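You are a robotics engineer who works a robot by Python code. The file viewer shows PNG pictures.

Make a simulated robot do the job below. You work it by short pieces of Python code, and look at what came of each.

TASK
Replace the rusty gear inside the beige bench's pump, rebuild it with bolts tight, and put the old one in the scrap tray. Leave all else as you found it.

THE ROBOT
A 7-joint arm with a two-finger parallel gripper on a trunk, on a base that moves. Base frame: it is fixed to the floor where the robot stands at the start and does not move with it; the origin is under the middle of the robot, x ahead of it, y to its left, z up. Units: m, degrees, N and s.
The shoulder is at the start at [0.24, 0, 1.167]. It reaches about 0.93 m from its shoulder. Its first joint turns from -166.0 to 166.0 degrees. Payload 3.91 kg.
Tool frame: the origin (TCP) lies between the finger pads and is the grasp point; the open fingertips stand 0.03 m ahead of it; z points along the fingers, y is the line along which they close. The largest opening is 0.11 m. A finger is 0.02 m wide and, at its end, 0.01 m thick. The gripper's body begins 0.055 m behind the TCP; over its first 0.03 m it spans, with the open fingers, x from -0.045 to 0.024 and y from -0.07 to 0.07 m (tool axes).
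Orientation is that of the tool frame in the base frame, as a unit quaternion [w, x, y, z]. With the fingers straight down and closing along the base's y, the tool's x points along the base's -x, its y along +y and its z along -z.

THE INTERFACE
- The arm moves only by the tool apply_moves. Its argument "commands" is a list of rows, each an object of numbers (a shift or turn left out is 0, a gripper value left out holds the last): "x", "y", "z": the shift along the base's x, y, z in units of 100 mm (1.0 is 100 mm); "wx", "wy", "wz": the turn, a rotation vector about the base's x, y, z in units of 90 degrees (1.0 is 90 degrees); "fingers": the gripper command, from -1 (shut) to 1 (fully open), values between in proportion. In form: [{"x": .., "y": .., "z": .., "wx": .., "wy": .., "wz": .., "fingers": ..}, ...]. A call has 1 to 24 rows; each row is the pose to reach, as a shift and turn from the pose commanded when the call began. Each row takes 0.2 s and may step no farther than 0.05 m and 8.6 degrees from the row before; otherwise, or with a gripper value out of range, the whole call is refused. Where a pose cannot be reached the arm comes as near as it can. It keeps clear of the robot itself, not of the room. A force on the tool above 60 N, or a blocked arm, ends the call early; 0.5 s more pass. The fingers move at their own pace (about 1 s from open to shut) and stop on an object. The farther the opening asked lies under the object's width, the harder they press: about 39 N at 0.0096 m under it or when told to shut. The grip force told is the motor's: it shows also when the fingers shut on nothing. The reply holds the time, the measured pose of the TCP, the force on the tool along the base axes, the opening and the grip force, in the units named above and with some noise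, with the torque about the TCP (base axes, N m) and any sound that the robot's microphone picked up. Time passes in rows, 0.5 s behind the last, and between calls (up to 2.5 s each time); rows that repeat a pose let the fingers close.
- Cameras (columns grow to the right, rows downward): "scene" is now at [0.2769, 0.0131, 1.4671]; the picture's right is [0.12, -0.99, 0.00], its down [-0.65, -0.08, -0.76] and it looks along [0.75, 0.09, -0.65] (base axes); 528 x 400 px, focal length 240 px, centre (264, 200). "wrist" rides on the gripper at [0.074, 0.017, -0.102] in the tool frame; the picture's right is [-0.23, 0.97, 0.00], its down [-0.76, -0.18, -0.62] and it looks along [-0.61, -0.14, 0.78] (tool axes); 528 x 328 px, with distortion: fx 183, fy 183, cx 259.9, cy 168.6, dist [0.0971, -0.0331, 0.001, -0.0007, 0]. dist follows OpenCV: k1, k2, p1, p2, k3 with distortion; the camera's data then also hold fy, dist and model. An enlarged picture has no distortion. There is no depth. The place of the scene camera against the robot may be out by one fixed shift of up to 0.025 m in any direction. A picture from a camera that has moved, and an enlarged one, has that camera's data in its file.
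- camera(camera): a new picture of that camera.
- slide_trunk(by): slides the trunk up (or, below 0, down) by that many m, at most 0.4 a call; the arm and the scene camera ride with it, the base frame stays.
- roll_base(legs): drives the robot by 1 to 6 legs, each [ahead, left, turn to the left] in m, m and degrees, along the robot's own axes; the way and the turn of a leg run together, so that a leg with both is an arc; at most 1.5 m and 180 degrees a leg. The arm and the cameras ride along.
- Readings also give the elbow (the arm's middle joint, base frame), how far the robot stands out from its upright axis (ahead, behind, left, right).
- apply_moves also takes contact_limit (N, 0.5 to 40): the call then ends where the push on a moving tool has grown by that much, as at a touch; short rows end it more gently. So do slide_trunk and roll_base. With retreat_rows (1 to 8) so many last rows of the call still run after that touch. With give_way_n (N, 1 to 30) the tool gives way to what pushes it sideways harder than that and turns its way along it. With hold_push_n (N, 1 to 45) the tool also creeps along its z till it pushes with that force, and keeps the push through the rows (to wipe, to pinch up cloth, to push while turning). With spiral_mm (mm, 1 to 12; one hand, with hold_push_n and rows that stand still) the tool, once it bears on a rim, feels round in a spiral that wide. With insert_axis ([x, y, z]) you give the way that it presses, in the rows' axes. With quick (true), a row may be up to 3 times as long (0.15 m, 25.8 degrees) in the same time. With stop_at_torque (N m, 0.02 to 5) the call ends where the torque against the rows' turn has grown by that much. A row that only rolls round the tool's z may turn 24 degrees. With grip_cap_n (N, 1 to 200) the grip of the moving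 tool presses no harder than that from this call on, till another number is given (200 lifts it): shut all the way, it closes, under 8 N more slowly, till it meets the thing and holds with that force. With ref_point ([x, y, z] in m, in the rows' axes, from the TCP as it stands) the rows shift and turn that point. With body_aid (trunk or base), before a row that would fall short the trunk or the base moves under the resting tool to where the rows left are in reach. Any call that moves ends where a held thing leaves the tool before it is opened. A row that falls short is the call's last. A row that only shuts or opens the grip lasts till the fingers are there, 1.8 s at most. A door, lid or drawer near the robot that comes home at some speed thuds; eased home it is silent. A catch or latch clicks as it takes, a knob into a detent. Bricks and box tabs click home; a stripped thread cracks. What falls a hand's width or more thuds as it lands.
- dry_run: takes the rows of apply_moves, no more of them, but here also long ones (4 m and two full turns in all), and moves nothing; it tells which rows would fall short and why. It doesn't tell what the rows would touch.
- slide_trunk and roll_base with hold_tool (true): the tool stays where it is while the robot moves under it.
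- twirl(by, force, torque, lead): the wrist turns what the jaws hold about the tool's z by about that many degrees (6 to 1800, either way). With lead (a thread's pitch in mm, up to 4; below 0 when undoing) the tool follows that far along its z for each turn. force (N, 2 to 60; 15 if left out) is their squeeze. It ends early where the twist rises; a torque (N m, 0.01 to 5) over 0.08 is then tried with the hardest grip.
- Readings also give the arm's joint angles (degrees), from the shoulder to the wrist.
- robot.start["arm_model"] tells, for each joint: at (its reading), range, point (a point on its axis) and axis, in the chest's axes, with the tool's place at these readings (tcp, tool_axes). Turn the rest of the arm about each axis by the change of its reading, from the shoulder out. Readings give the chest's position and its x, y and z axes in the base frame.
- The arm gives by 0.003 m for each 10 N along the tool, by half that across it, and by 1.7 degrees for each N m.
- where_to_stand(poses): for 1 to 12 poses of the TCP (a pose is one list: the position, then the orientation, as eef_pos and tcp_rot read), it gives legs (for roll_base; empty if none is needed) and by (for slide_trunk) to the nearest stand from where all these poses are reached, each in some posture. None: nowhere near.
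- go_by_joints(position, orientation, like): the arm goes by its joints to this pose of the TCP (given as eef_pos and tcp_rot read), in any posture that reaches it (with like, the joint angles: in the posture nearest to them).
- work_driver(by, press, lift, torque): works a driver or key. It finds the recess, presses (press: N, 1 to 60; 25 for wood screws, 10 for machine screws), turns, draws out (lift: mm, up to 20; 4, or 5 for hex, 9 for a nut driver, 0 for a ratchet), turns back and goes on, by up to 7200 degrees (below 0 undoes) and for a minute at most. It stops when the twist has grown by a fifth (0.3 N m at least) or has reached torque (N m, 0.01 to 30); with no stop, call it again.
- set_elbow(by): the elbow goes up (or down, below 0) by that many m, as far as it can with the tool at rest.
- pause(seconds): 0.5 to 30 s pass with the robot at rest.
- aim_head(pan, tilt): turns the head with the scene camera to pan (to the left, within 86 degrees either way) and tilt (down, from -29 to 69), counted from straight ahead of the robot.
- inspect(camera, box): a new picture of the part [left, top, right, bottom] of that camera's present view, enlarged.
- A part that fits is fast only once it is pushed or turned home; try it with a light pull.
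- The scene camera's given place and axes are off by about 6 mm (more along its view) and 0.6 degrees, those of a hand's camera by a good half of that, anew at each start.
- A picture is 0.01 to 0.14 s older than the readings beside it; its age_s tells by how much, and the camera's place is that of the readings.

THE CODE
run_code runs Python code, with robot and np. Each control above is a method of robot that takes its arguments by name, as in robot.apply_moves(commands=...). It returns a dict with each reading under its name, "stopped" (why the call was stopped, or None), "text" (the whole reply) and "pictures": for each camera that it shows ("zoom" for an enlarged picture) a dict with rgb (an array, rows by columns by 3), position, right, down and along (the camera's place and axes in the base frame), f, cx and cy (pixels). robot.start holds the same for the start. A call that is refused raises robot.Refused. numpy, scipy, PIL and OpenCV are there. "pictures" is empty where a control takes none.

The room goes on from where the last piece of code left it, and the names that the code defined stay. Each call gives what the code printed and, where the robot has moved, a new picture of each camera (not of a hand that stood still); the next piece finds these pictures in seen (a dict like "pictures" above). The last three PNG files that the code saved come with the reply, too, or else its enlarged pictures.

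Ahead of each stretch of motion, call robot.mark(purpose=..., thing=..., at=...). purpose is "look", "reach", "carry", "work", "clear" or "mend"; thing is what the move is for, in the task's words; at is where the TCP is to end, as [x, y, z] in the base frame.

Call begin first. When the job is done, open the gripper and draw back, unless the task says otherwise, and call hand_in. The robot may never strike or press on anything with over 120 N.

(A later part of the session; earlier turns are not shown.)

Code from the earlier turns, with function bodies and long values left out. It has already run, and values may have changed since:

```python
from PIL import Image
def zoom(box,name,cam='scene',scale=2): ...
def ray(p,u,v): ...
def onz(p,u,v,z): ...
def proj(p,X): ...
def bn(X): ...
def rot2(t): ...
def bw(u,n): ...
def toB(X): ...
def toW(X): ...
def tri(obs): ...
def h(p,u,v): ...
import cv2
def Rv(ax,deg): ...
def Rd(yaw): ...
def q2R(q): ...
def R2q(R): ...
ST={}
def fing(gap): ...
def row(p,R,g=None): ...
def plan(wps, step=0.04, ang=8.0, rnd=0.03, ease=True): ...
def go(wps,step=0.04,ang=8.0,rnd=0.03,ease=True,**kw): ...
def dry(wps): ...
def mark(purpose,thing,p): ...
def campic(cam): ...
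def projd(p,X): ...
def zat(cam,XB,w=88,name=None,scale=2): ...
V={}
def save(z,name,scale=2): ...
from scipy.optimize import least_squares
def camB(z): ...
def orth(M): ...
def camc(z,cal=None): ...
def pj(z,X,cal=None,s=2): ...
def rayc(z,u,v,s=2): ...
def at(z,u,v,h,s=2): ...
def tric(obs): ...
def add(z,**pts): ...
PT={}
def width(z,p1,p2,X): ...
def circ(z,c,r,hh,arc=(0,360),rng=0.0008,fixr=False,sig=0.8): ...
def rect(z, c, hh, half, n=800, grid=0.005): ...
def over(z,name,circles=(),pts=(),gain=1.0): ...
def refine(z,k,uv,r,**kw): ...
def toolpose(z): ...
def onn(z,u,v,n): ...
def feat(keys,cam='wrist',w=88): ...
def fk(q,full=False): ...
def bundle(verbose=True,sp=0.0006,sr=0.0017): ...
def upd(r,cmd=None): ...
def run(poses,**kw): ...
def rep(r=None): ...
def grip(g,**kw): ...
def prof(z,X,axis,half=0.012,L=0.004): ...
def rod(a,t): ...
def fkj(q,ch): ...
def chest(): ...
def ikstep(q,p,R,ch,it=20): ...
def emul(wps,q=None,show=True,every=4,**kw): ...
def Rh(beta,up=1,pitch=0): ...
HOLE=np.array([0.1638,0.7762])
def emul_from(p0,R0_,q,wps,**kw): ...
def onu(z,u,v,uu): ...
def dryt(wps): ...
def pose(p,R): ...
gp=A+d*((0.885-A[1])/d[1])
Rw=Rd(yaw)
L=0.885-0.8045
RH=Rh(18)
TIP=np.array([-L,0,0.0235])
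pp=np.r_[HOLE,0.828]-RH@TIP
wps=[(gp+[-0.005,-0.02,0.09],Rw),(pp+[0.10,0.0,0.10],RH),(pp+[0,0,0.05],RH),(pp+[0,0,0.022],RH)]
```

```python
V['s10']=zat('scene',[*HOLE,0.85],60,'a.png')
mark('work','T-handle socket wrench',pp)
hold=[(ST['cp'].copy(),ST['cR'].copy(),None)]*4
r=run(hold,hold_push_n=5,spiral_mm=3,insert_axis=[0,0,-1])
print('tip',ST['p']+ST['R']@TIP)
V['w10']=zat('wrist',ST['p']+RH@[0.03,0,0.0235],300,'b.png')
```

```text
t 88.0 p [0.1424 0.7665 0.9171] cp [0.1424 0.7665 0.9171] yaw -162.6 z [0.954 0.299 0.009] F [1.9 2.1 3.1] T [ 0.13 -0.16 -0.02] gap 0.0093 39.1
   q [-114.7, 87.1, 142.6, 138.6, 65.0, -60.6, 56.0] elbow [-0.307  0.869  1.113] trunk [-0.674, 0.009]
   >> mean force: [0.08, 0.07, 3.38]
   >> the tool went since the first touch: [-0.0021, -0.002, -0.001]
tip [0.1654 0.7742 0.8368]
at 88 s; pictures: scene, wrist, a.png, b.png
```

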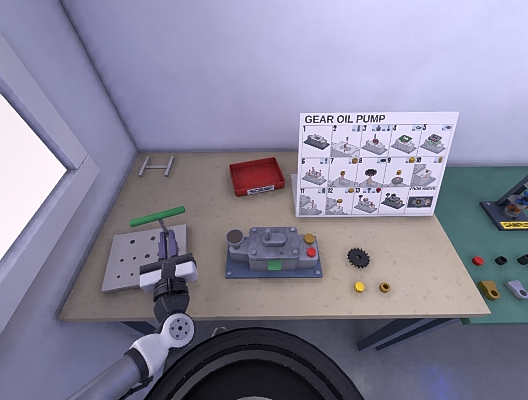

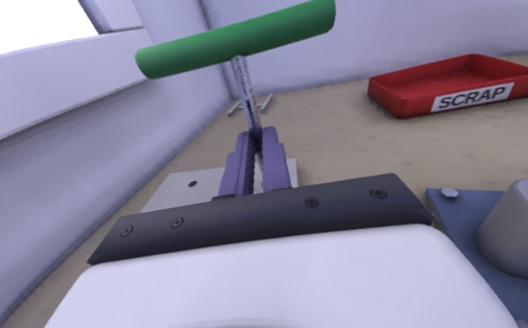

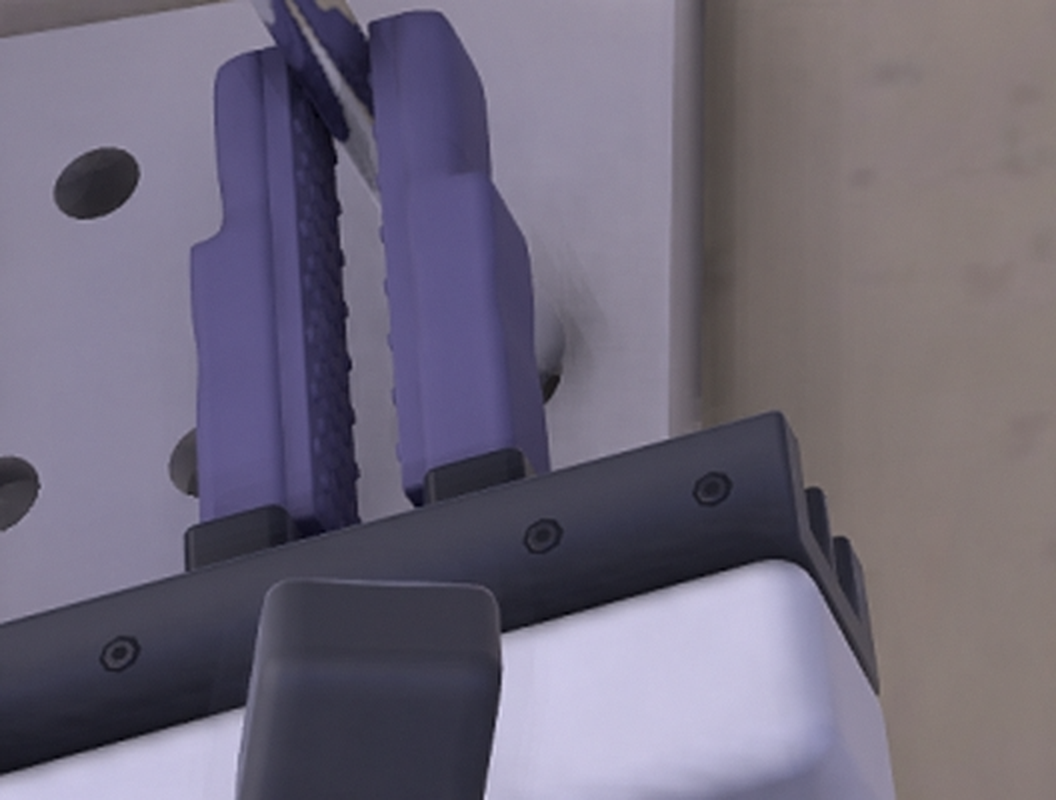

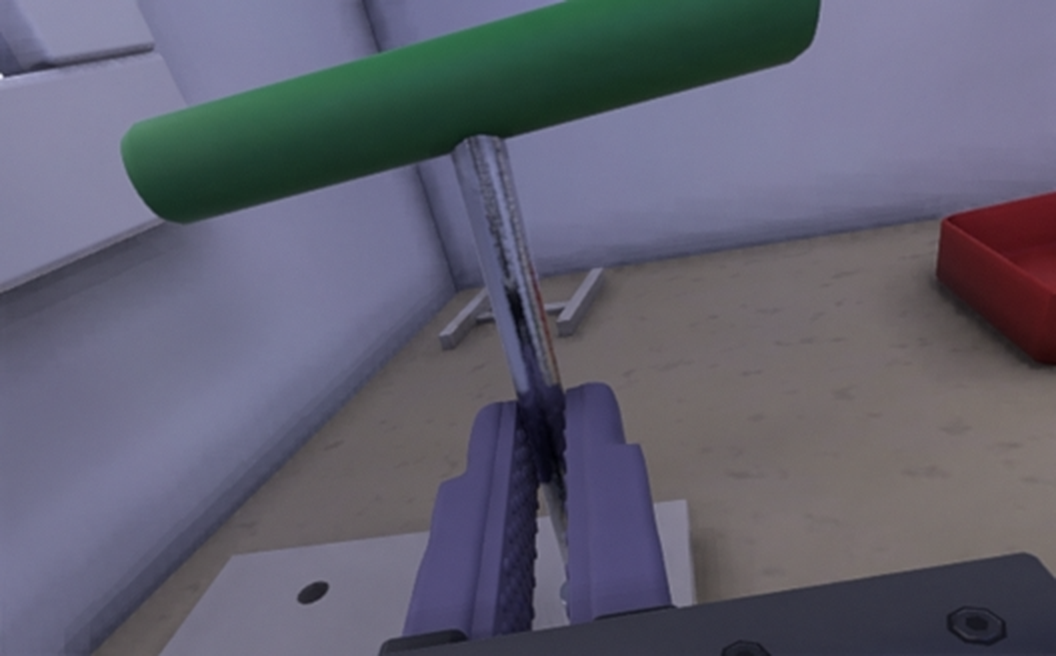

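```python
V['s11']=zat('scene',[*HOLE,0.85],44)
over(V['s11'],'a.png',circles=[(np.r_[HOLE,0.8402],0.0084),(PT['m4'],0.0064)],gain=1.2)
over(V['s10'],'b.png',circles=[(np.r_[HOLE,0.8402],0.0084),(PT['m4'],0.0064),(PT['g2'],0.0064)],gain=1.2)
V['s11b']=zat('scene',[*HOLE,0.94],100,'c.png')
```

```text
at 88 s; pictures: a.png, b.png, c.png
```

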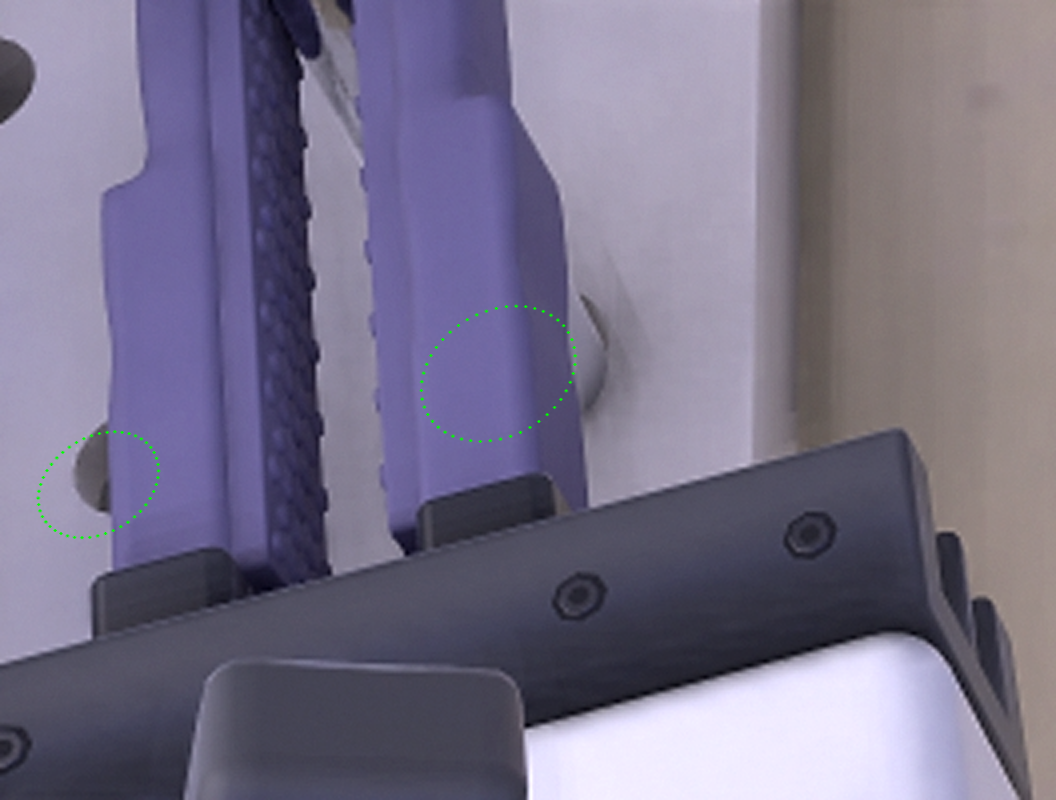

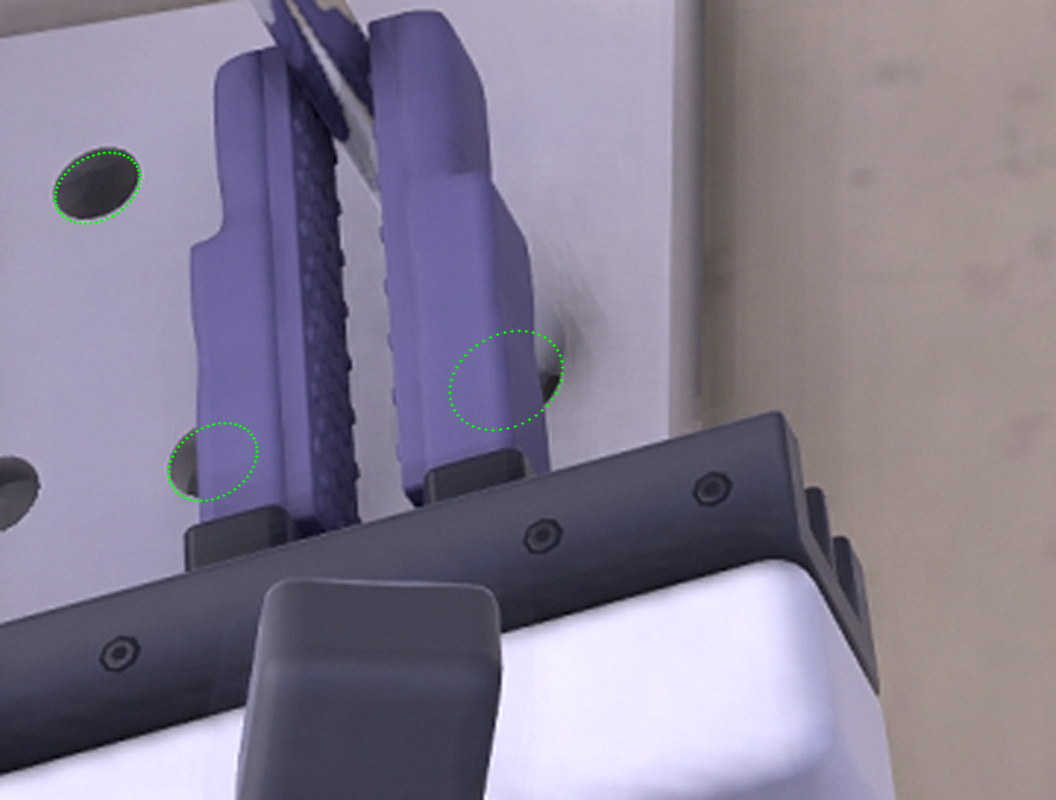

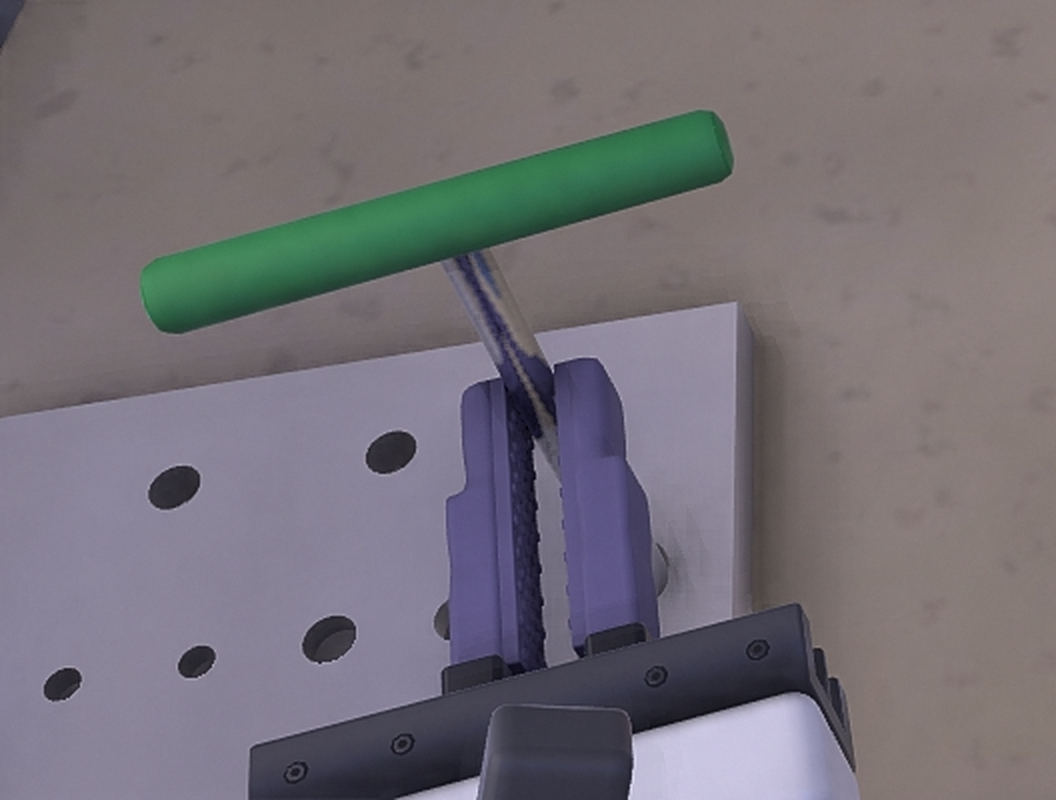

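```python
def plate_pose(z,keys,rng=0.005):
    A=[];Bq=[]
    for k in keys:
        r0=dict(big=0.0084,m4=0.0064,m3=0.0064,g1=0.0064,g2=0.0064,m2=0.00435,m1=0.00435).get(k,0.00355)
        g=PLATE_R@(PLATE0[k]-PLATE0['big'])+PLATE_T
        # dark blob centroid first
        n=101; im=rect(z,g,0.8402,0.014,n).astype(float).mean(2); m=im<(np.percentile(im,90)+im.min())/2
        nl,lab,st_,cen=cv2.connectedComponentsWithStats(m.astype(np.uint8)); j=1+np.argmin(np.linalg.norm(cen[1:]-50,axis=1)+1000*(st_[1:,4]<80))
        g=g+0.014*(1-cen[j][::-1]/50)
        c0,rr,e=circ(z,g,r0,0.8402,rng=0.001)
        A.append(PLATE0[k]-PLATE0['big']); Bq.append(c0[:2]); print(k,c0[:2],round(rr*1e3,2),round(e*1e3,2))
    A=np.array(A);Bq=np.array(Bq); a=A-A.mean(0); b=Bq-Bq.mean(0); t=np.arctan2((a[:,0]*b[:,1]-a[:,1]*b[:,0]).sum(),(a*b).sum())
    R=rot2(t); T=Bq.mean(0)-R@A.mean(0); print('big hole',T,'turn',np.degrees(t)); return R,T
PLATE0={}
PT['s1']=PT['s2']+(PT['s2']-PT['s3'])
for k in ('big','m4','m3','m2','m1','g1','g2','s1','s2','s3','s4'):
    r0=dict(big=0.0084,m4=0.0064,m3=0.0064,g1=0.0064,g2=0.0064,m2=0.00435,m1=0.00435).get(k,0.00355)
    PLATE0[k]=circ(V['s_plate'],PT[k],r0,0.8402,rng=0.0015)[0][:2]
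PLATE_R=np.eye(2); PLATE_T=PLATE0['big'].copy()
PLATE_R,PLATE_T=plate_pose(V['s11b'],['g1','g2','m1','m2','m3'])
def toolview(z):
    # the same picture with the camera's pose given in the tool frame
    p,R=toolpose(z); o,M=camc(z); return R.T@(o-p),R.T@M
def handle_fit(z,x0=None):
    o,M=toolview(z); rgb=z['rgb'].astype(float); g=(rgb[...,1]-np.maximum(rgb[...,0],rgb[...,2]*0.9)>8).astype(np.uint8)
    cs,_=cv2.findContours(g,cv2.RETR_EXTERNAL,cv2.CHAIN_APPROX_NONE); cc=max(cs,key=len)[:,0,:]+0.5
    cc=cc[(cc[:,1]>2)&(cc[:,0]>2)&(cc[:,0]<526)]
    D=np.c_[(cc[:,0]-z['cx'])/z['f'],(cc[:,1]-z['cy'])/z['f'],np.ones(len(cc))]@M.T; D/=np.linalg.norm(D,axis=1)[:,None]
    def f(x):
        P=np.array([x[0],0,x[1]]); a=np.array([x[2],1,x[3]]); a/=np.linalg.norm(a); n=np.cross(D,a); n/=np.linalg.norm(n,axis=1)[:,None]
        return np.abs(n@(P-o))-0.008
    x0=np.array([0.063,0.0235,0,0])
    t=(x0[1]-o[2])/D[:,2]; y=o[1]+t*D[:,1]; D=D[(np.abs(y)<0.048)&(np.abs(y)>0.008)]
    s=least_squares(f,x0,loss='cauchy',f_scale=0.0003); return s.x,np.median(np.abs(s.fun))
for k in ('w8','w9','w10'): print(k,handle_fit(V[k]))
z=V['s11b']; print('handle in scene',at(z,150,295,0.981),at(z,722,146,0.981),at(z,436,221,0.981),'shaft at fingers',at(z,527,380,0.927))
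over(V['s11'],'a.png',circles=[(np.r_[PLATE_T,0.8402],0.0084)],gain=1.2)
```

```text
g1 [0.1898 0.8991] 6.41 0.03
g2 [0.2005 0.8456] 6.41 0.03
m1 [0.1343 0.9074] 4.35 0.03
m2 [0.1405 0.8762] 4.35 0.03
m3 [0.1467 0.8451] 6.43 0.03
big hole [0.1661 0.7731] turn -0.3173841693777613
w8 (array([ 0.0663,  0.0259,  0.0029, -0.0309]), np.float64(7.419016018917444e-05))
w9 (array([ 0.0664,  0.029 , -0.0023, -0.0136]), np.float64(6.749078202598815e-05))
w10 (array([ 0.0664,  0.0349, -0.013 ,  0.0588]), np.float64(7.176670477098204e-05))
handle in scene [0.1551 0.833  0.981 ] [0.1949 0.7212 0.981 ] [0.1744 0.7784 0.981 ] shaft at fingers [0.1684 0.7741 0.927 ]
at 88 s; pictures: a.png
```

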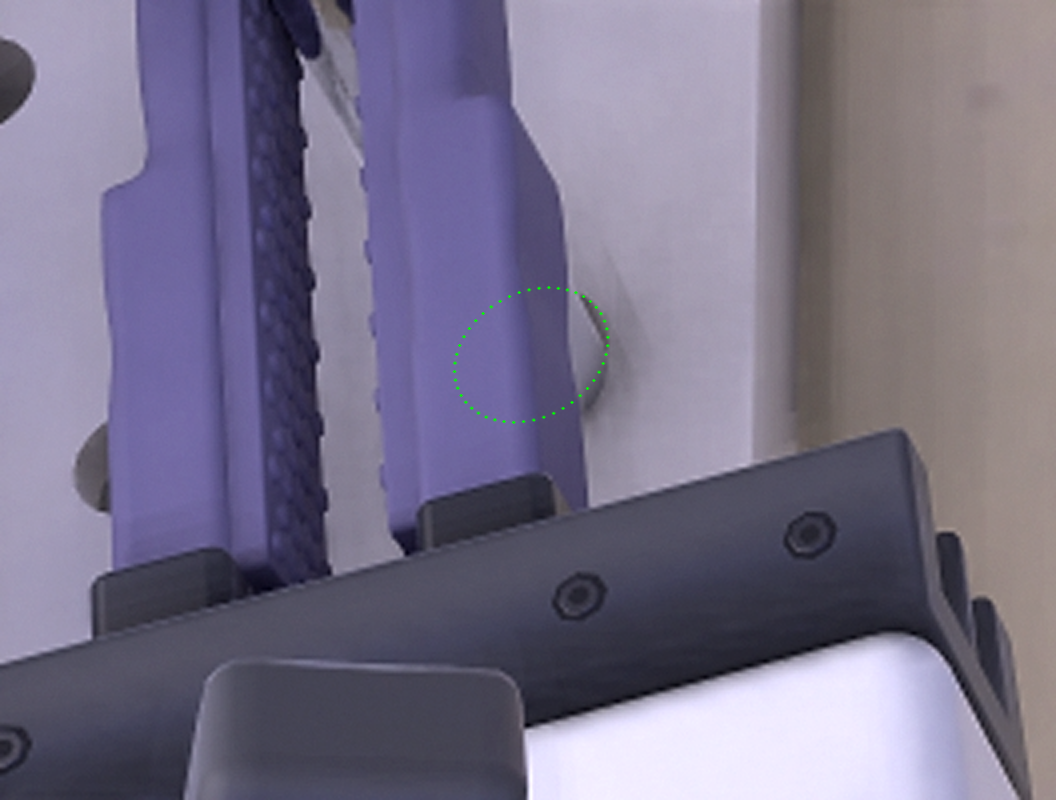

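```python
V['s12']=zat('scene',ST['p']+ST['R']@[0.015,0,0.025],44)
z=V['s12']
T_=lambda v:ST['p']+ST['R']@np.array(v)
over(z,'a.png',pts=[T_([0.01,0.0047,0.03]),T_([0.01,-0.0047,0.03]),T_([0.01,0.0047,0.02]),T_([0.01,-0.0047,0.02])],gain=1.2)
V['w12']=zat('wrist',T_([0.012,0,0.025]),100)
over(V['w12'],'b.png',gain=1.4)
```

```text
at 88 s; pictures: a.png, b.png
```

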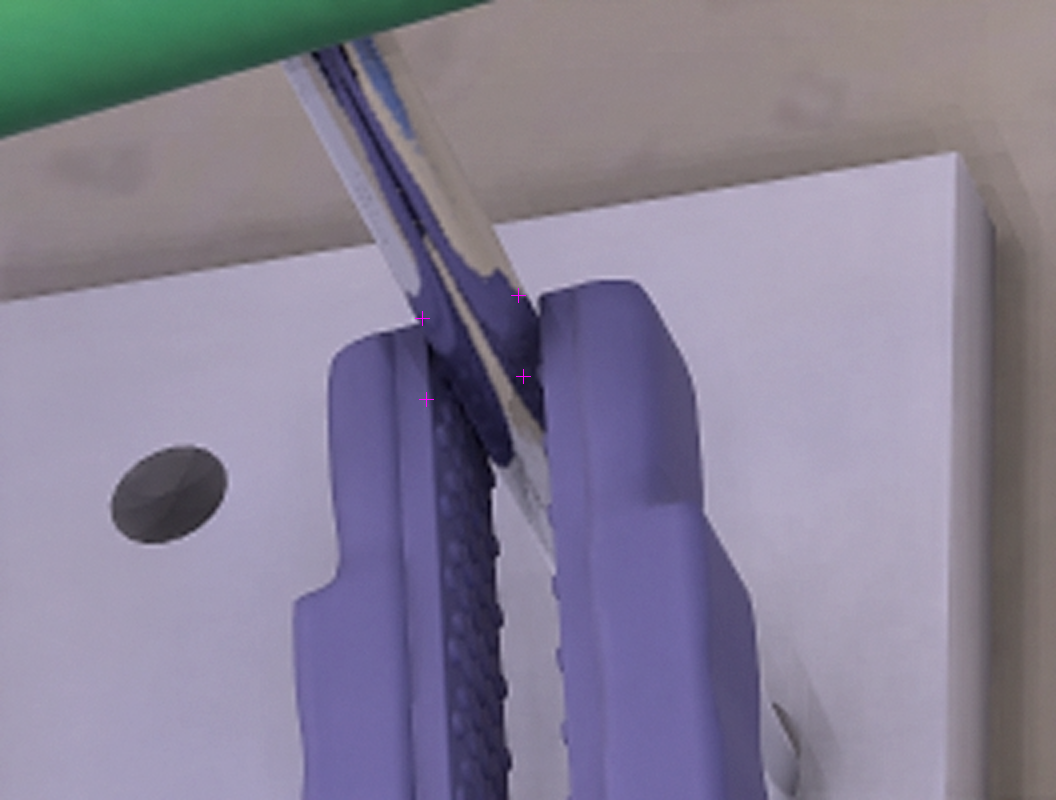

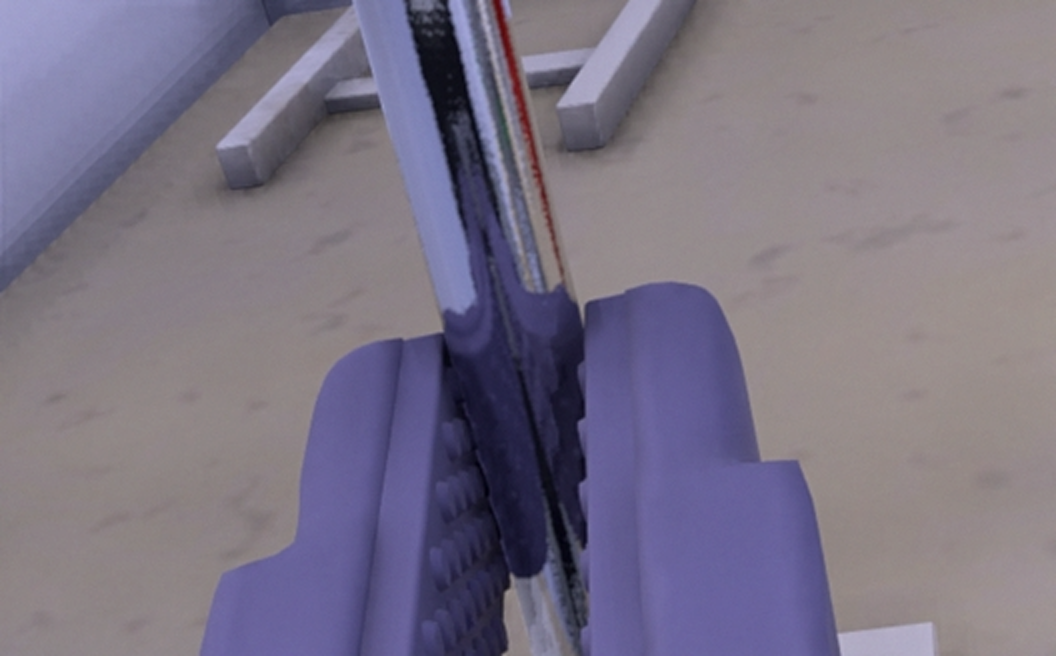

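```python
z=V['s11b']; Hc=at(z,436,221,0.9838); Sx=np.r_[PLATE_T+[-0.0007,-0.0004],0.8395]
ax=(Hc-Sx); print('len',np.linalg.norm(ax)); ax/=np.linalg.norm(ax); print('axis',ax,np.degrees(np.arccos(ax[2])))
ld=np.r_[ax[:2]/np.linalg.norm(ax[:2]),0]
def rot_about(p,R,piv,Q): return piv+Q@(p-piv),Q@R
mark('mend','T-handle socket wrench',pp)
p0,R0_=ST['cp'].copy(),ST['cR'].copy()
ang=np.degrees(np.arccos(ax[2])); k=np.cross(ax,[0,0,1.])
ps=[(p0+ld*0.001*i,R0_,None) for i in (1,2,3)]
for f_ in np.linspace(0,1,7)[1:]:
    a_,b_=rot_about(p0+ld*0.003,R0_,Sx+ld*0.003,Rv(k,ang*f_)); ps.append((a_,b_,None))
ps+= [ps[-1]]*4
r=run(ps,hold_push_n=3,insert_axis=[0,0,-1])
V['s13']=zat('scene',[*HOLE,0.94],100,'c.png'); V['s13b']=zat('scene',[*HOLE,0.85],44)
PLATE_R,PLATE_T=plate_pose(V['s13'],['g1','g2','m1','m2','m3'])
over(V['s13b'],'a.png',circles=[(np.r_[PLATE_T,0.8402],0.0084)],gain=1.2)
V['w13']=zat('wrist',ST['p']+RH@[0.03,0,0.0235],300); print(handle_fit(V['w13']))
```

```text
len 0.1445272777009701
axis [0.048  0.029  0.9984] 3.213646198502759
t 91.0 p [0.1404 0.7654 0.916 ] cp [0.1404 0.7654 0.916 ] yaw -162.2 z [0.951 0.304 0.052] F [ 0.1 -0.3  3.4] T [-0.03 -0.04 -0.02] gap 0.0093 38.7
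   q [-115.0, 85.6, 143.6, 137.4, 68.7, -62.0, 55.3] elbow [-0.306  0.868  1.103] trunk [-0.674, 0.009]
   >> mean force: [-0.7, -1.27, 1.2]
g1 [0.1897 0.8991] 6.42 0.03
g2 [0.2004 0.8456] 6.39 0.03
m1 [0.1342 0.9074] 4.33 0.03
m2 [0.1404 0.8763] 4.33 0.03
m3 [0.1466 0.8451] 6.45 0.03
big hole [0.166  0.7731] turn -0.357511279105545
(array([ 0.0664,  0.0351, -0.0086,  0.0549]), np.float64(7.215599155400987e-05))
at 91 s; pictures: scene, wrist, c.png, a.png
```

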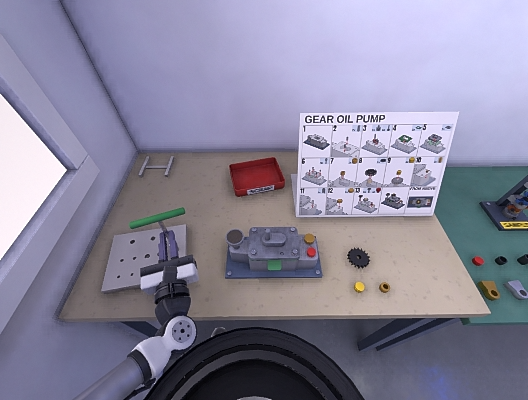

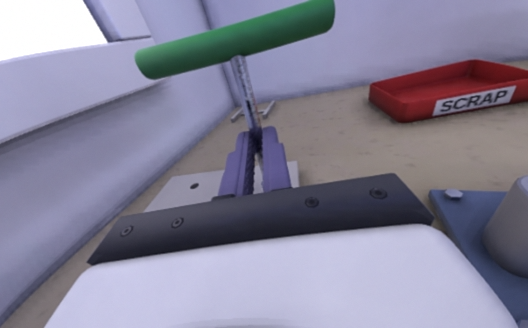

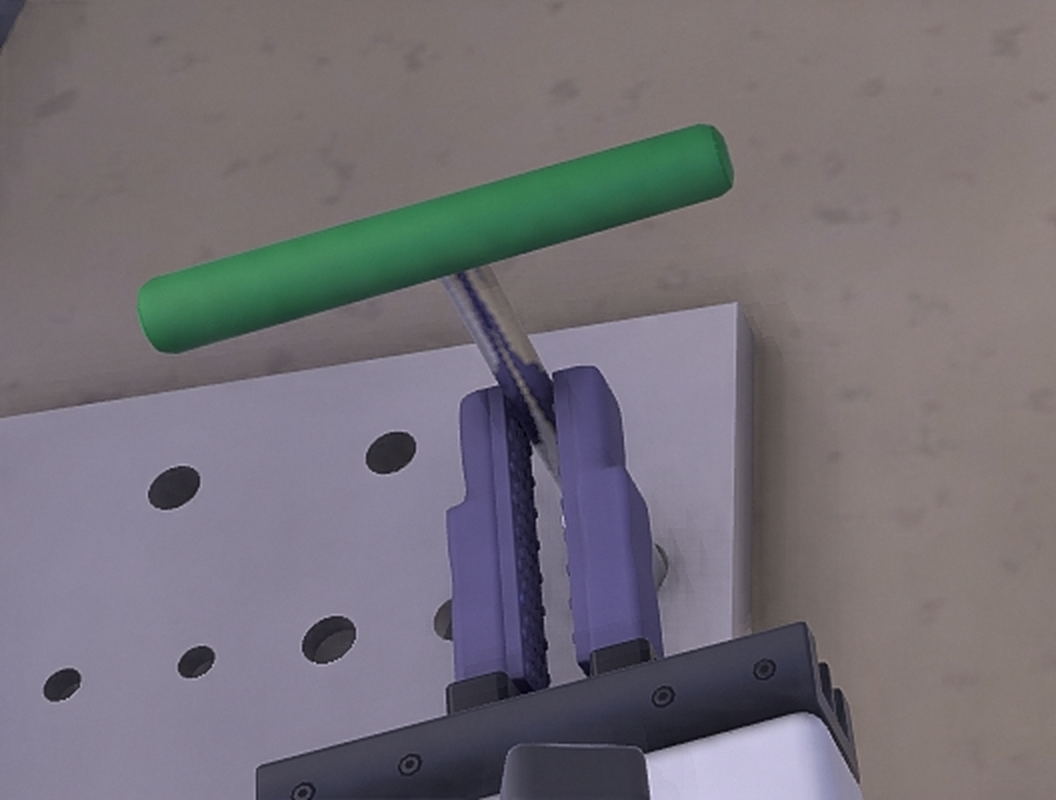

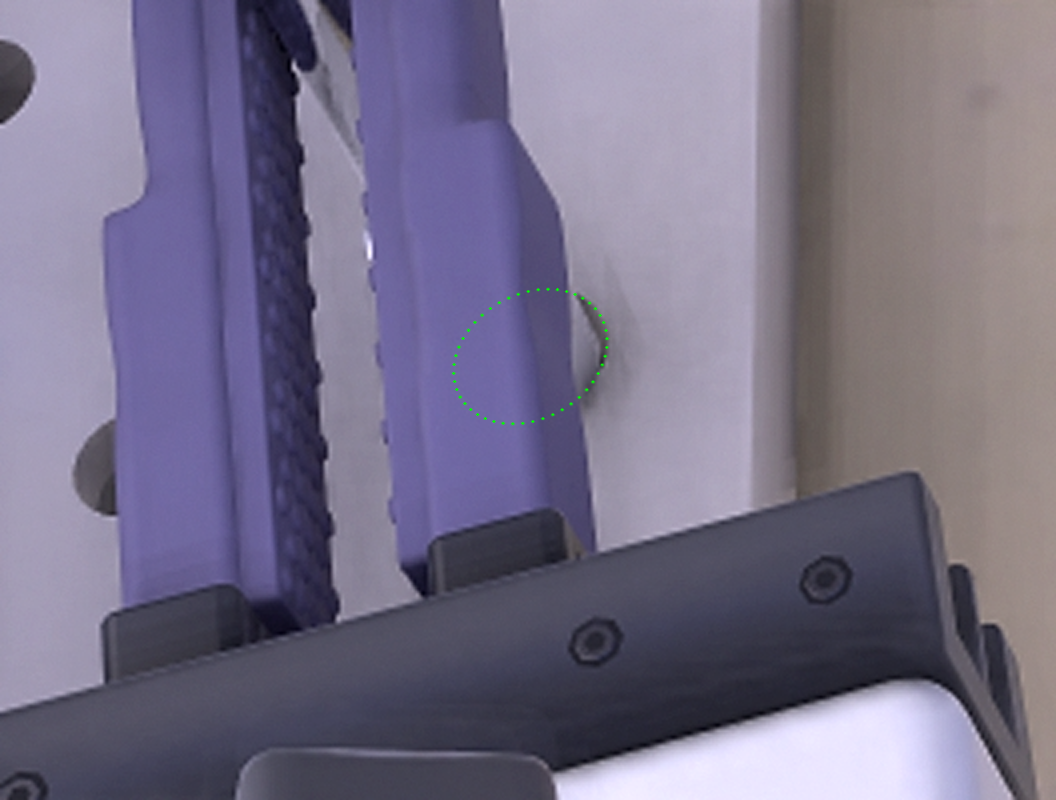

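```python
z=V['s13']; print('handle',at(z,436,238,0.9838))
p0,R0_=ST['cp'].copy(),ST['cR'].copy()
e1=np.array([0.6,-0.8,0]); e2=np.array([0.8,0.6,0])
offs=[0.4*e1,0.8*e1,1.2*e1,1.5*e1,1.5*e1,1.5*e1+0.7*e2,0.8*e1+0.9*e2,0.8*e1,0.8*e1-0.7*e2,0.8*e1,0.8*e1,0.8*e1]
r=run([(p0+o_*0.001,R0_,None) for o_ in offs],hold_push_n=2,insert_axis=[0,0,-1])
V['s14']=zat('scene',[*HOLE,0.94],100); V['s14b']=zat('scene',[*HOLE,0.85],44)
PLATE_R,PLATE_T=plate_pose(V['s14'],['g1','g2','m1','m2','m3'])
over(V['s14b'],'a.png',circles=[(np.r_[PLATE_T,0.8402],0.0084)],gain=1.2)
print('grip point z',(ST['p']+ST['R']@[0,0,0.028]))
```

```text
handle [0.168  0.7755 0.9838]
t 93.5 p [0.14   0.7652 0.9161] cp [0.14   0.7652 0.9161] yaw -162.2 z [0.951 0.304 0.052] F [0.7 0.4 0.1] T [ 0.03 -0.03 -0.04] gap 0.0093 39.1
   q [-115.0, 85.6, 143.6, 137.5, 68.6, -62.1, 55.6] elbow [-0.306  0.868  1.103] trunk [-0.674, 0.009]
   >> mean force: [0.73, -0.23, 0.24]
g1 [0.1896 0.8991] 6.42 0.03
g2 [0.2003 0.8455] 6.39 0.03
m1 [0.1342 0.9074] 4.32 0.03
m2 [0.1404 0.8762] 4.34 0.03
m3 [0.1465 0.8451] 6.44 0.03
big hole [0.1659 0.773 ] turn -0.35731803505891463
grip point z [0.1666 0.7737 0.9176]
at 94 s; pictures: scene, wrist, a.png
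```

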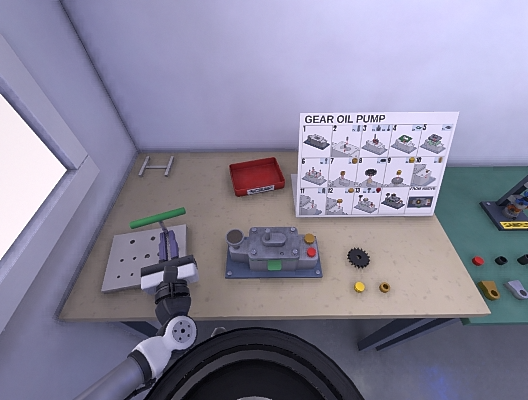

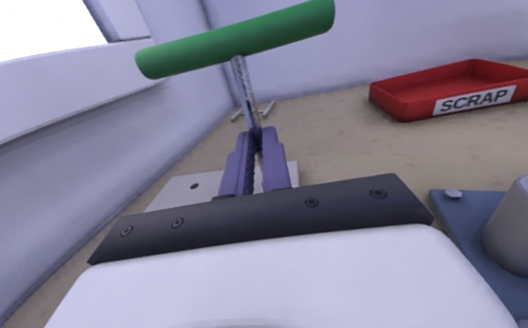

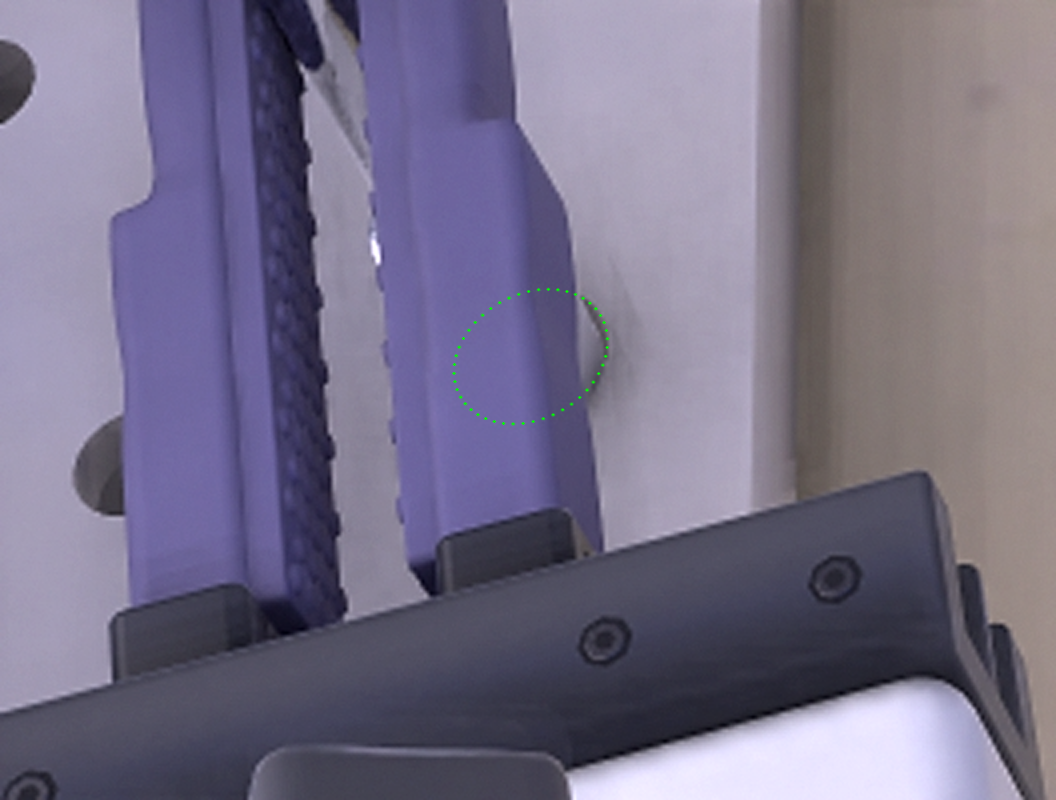

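```python
p0,R0_=ST['cp'].copy(),ST['cR'].copy()
piv=np.r_[PLATE_T,0.84]
p1,R1=rot_about(p0+[0,0,0.0025],R0_,piv,Rv([0,0,1],-11))
wps=[(p0+[0,0,0.0025],R0_),(p1,R1)]
t=dryt(wps+[(p1-[0,0,0.015],R1)]); print(t)
if t.startswith('every'):
    r=go(wps,ang=4,step=0.003,rnd=0)
    V['s15']=zat('scene',[*HOLE,0.94],100,'b.png'); V['s15b']=zat('scene',[*HOLE,0.85],44)
    PLATE_R,PLATE_T=plate_pose(V['s15'],['g1','g2','m1','m2'])
    over(V['s15b'],'a.png',circles=[(np.r_[PLATE_T,0.8402],0.0084)],gain=1.2)
```

```text
every row is in reach
   track err mm [ 0.1  0.7 -1.3] deg [-0.05  0.03  0.07]
t 94.8 p [0.1391 0.771  0.9173] cp [0.139  0.7705 0.9183] yaw -173.1 z [0.992 0.118 0.052] F [-0.4  0.4 -1.4] T [0.01 0.04 0.01] gap 0.0093 39.1
   q [-114.3, 92.0, 143.6, 133.9, 79.9, -54.8, 39.9] elbow [-0.307  0.874  1.144] trunk [-0.674, 0.009]
g1 [0.1897 0.899 ] 6.42 0.03
g2 [0.2003 0.8455] 6.4 0.03
m1 [0.1342 0.9073] 4.34 0.03
m2 [0.1404 0.8762] 4.33 0.03
big hole [0.166 0.773] turn -0.33894157771885847
at 95 s; pictures: scene, wrist, b.png, a.png
```

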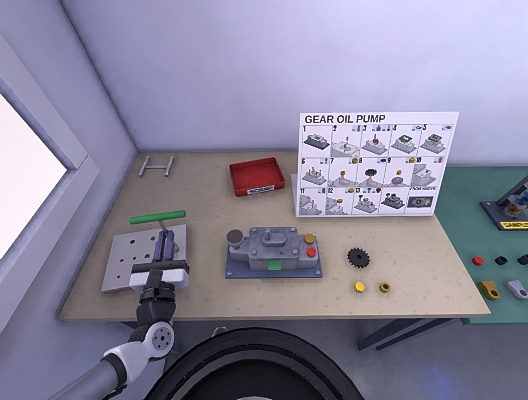

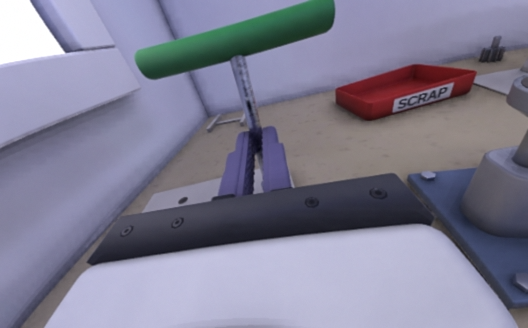

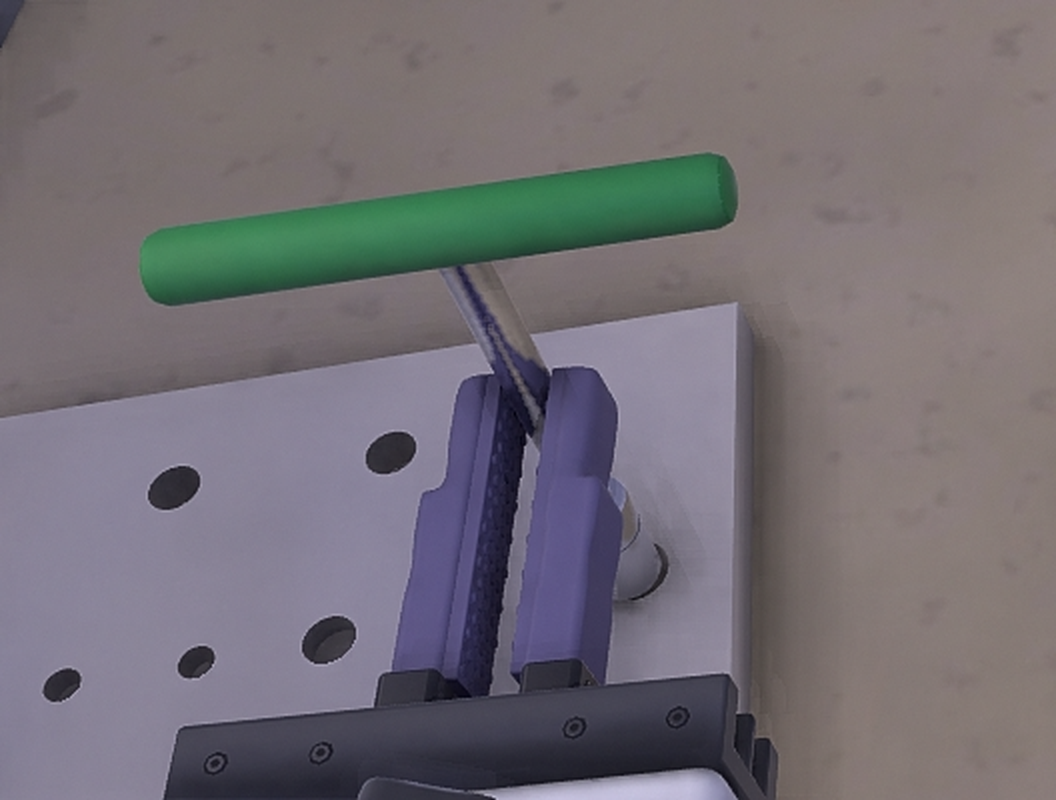

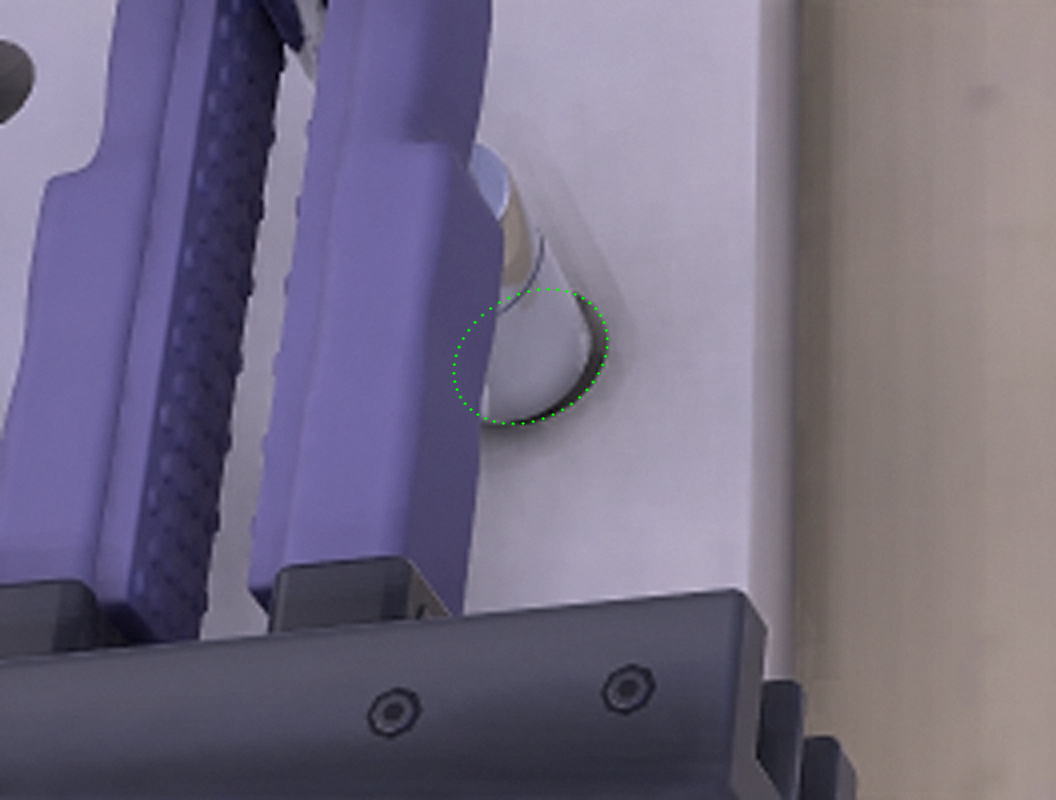

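```python
z=V['s15b']
pts=[(583,325),(589,345),(587,365),(580,383),(568,398),(552,410),(532,418),(510,421),(492,419)]
def fitc(z,pts,hh,r):
    P=np.array([at(z,u,v,hh)[:2] for u,v in pts]); s=least_squares(lambda x:np.linalg.norm(P-x,axis=1)-r,P.mean(0)+[0.004,0.003],x_scale=0.001); return s.x,np.abs(s.fun).max()
for hh in (0.8402,0.8415,0.8425):
    c0,e=fitc(z,pts,hh,0.008); print(hh,(c0-PLATE_T)*1e3,e*1e3, circ(z,c0,0.008,hh,arc=(170,320),rng=0.0004,fixr=True))
print('hole here',circ(z,PLATE_T,0.0084,0.8402,arc=(180,330),rng=0.0004,fixr=True))
im=cv2.resize(z['rgb'][120:230,220:330],None,fx=9,fy=9,interpolation=cv2.INTER_CUBIC); Image.fromarray(np.clip(im*1.3,0,255).astype(np.uint8)).save('a.png')
print('handle',at(V['s15'],440,229,0.9858))
```

```text
0.8402 [-0.3514  1.3452] 0.45918909378007183 (array([0.1658, 0.7744, 0.8402]), np.float64(0.008000078347861145), 4.0608662572033705e-05)
0.8415 [-1.0286  0.8339] 0.46664869945563064 (array([0.1651, 0.7739, 0.8415]), np.float64(0.008000076104537625), 3.840240044522619e-05)
0.8425 [-1.5496  0.4405] 0.4723535406634949 (array([0.1646, 0.7735, 0.8425]), np.float64(0.008000071908770678), 4.0452349235471954e-05)
hole here (array([0.1659, 0.7729, 0.8402]), np.float64(0.008400018049635053), 2.2940687231498993e-05)
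handle [0.1689 0.7742 0.9858]
at 95 s; pictures: a.png
```

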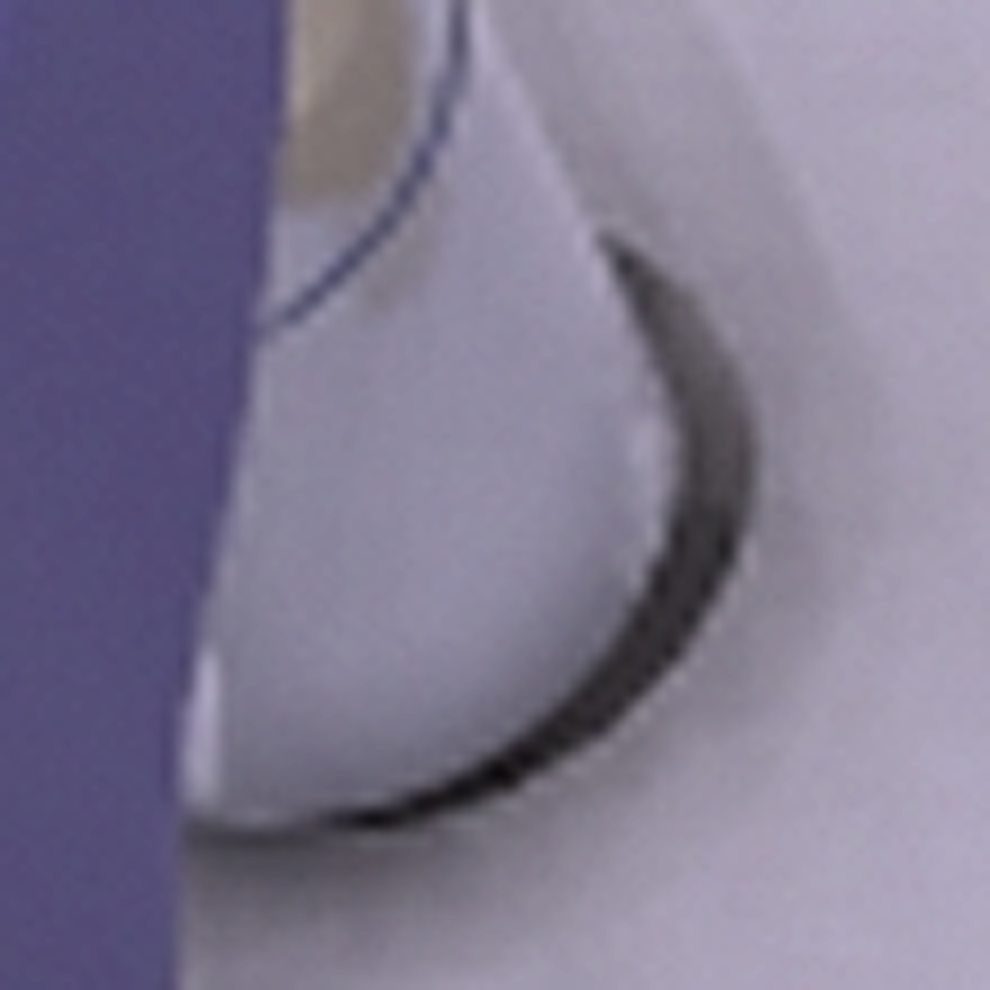

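```python
def sock_off(hh):
    z=zat('scene',[*PLATE_T,0.85],44)
    hc=circ(z,PLATE_T,0.0084,0.8402,arc=(200,330),rng=0.0004,fixr=True)[0]
    im=cv2.resize(z['rgb'][120:230,220:330],None,fx=9,fy=9,interpolation=cv2.INTER_CUBIC); Image.fromarray(np.clip(im*1.3,0,255).astype(np.uint8)).save('a.png')
    return z,hc
p0,R0_=ST['cp'].copy(),ST['cR'].copy()
tip=np.array([0.1647,0.7737,0.842])
p1,R1=rot_about(p0,R0_,tip,Rv([0,1,0],-1.5)); p1=p1+[0.0012,-0.0007,0]
ST['K']=0.0
r=go([(p1,R1)],ang=1,step=0.002)
z,hc=sock_off(0.842)
V['s16']=zat('scene',[*HOLE,0.94],100,'b.png')
```

```text
track err mm [-0.2  0.1  0.1] deg [-0.04  0.17 -0.  ]
t 95.5 p [0.1381 0.7699 0.9177] cp [0.1382 0.7698 0.9176] yaw -173.2 z [0.99  0.117 0.075] F [ 0.3  0.6 -1.6] T [-0.01  0.04  0.02] gap 0.0093 39.2
   q [-114.5, 91.1, 144.0, 133.5, 81.6, -55.6, 39.3] elbow [-0.305  0.875  1.137] trunk [-0.674, 0.009]
at 96 s; pictures: scene, wrist, a.png, b.png
```

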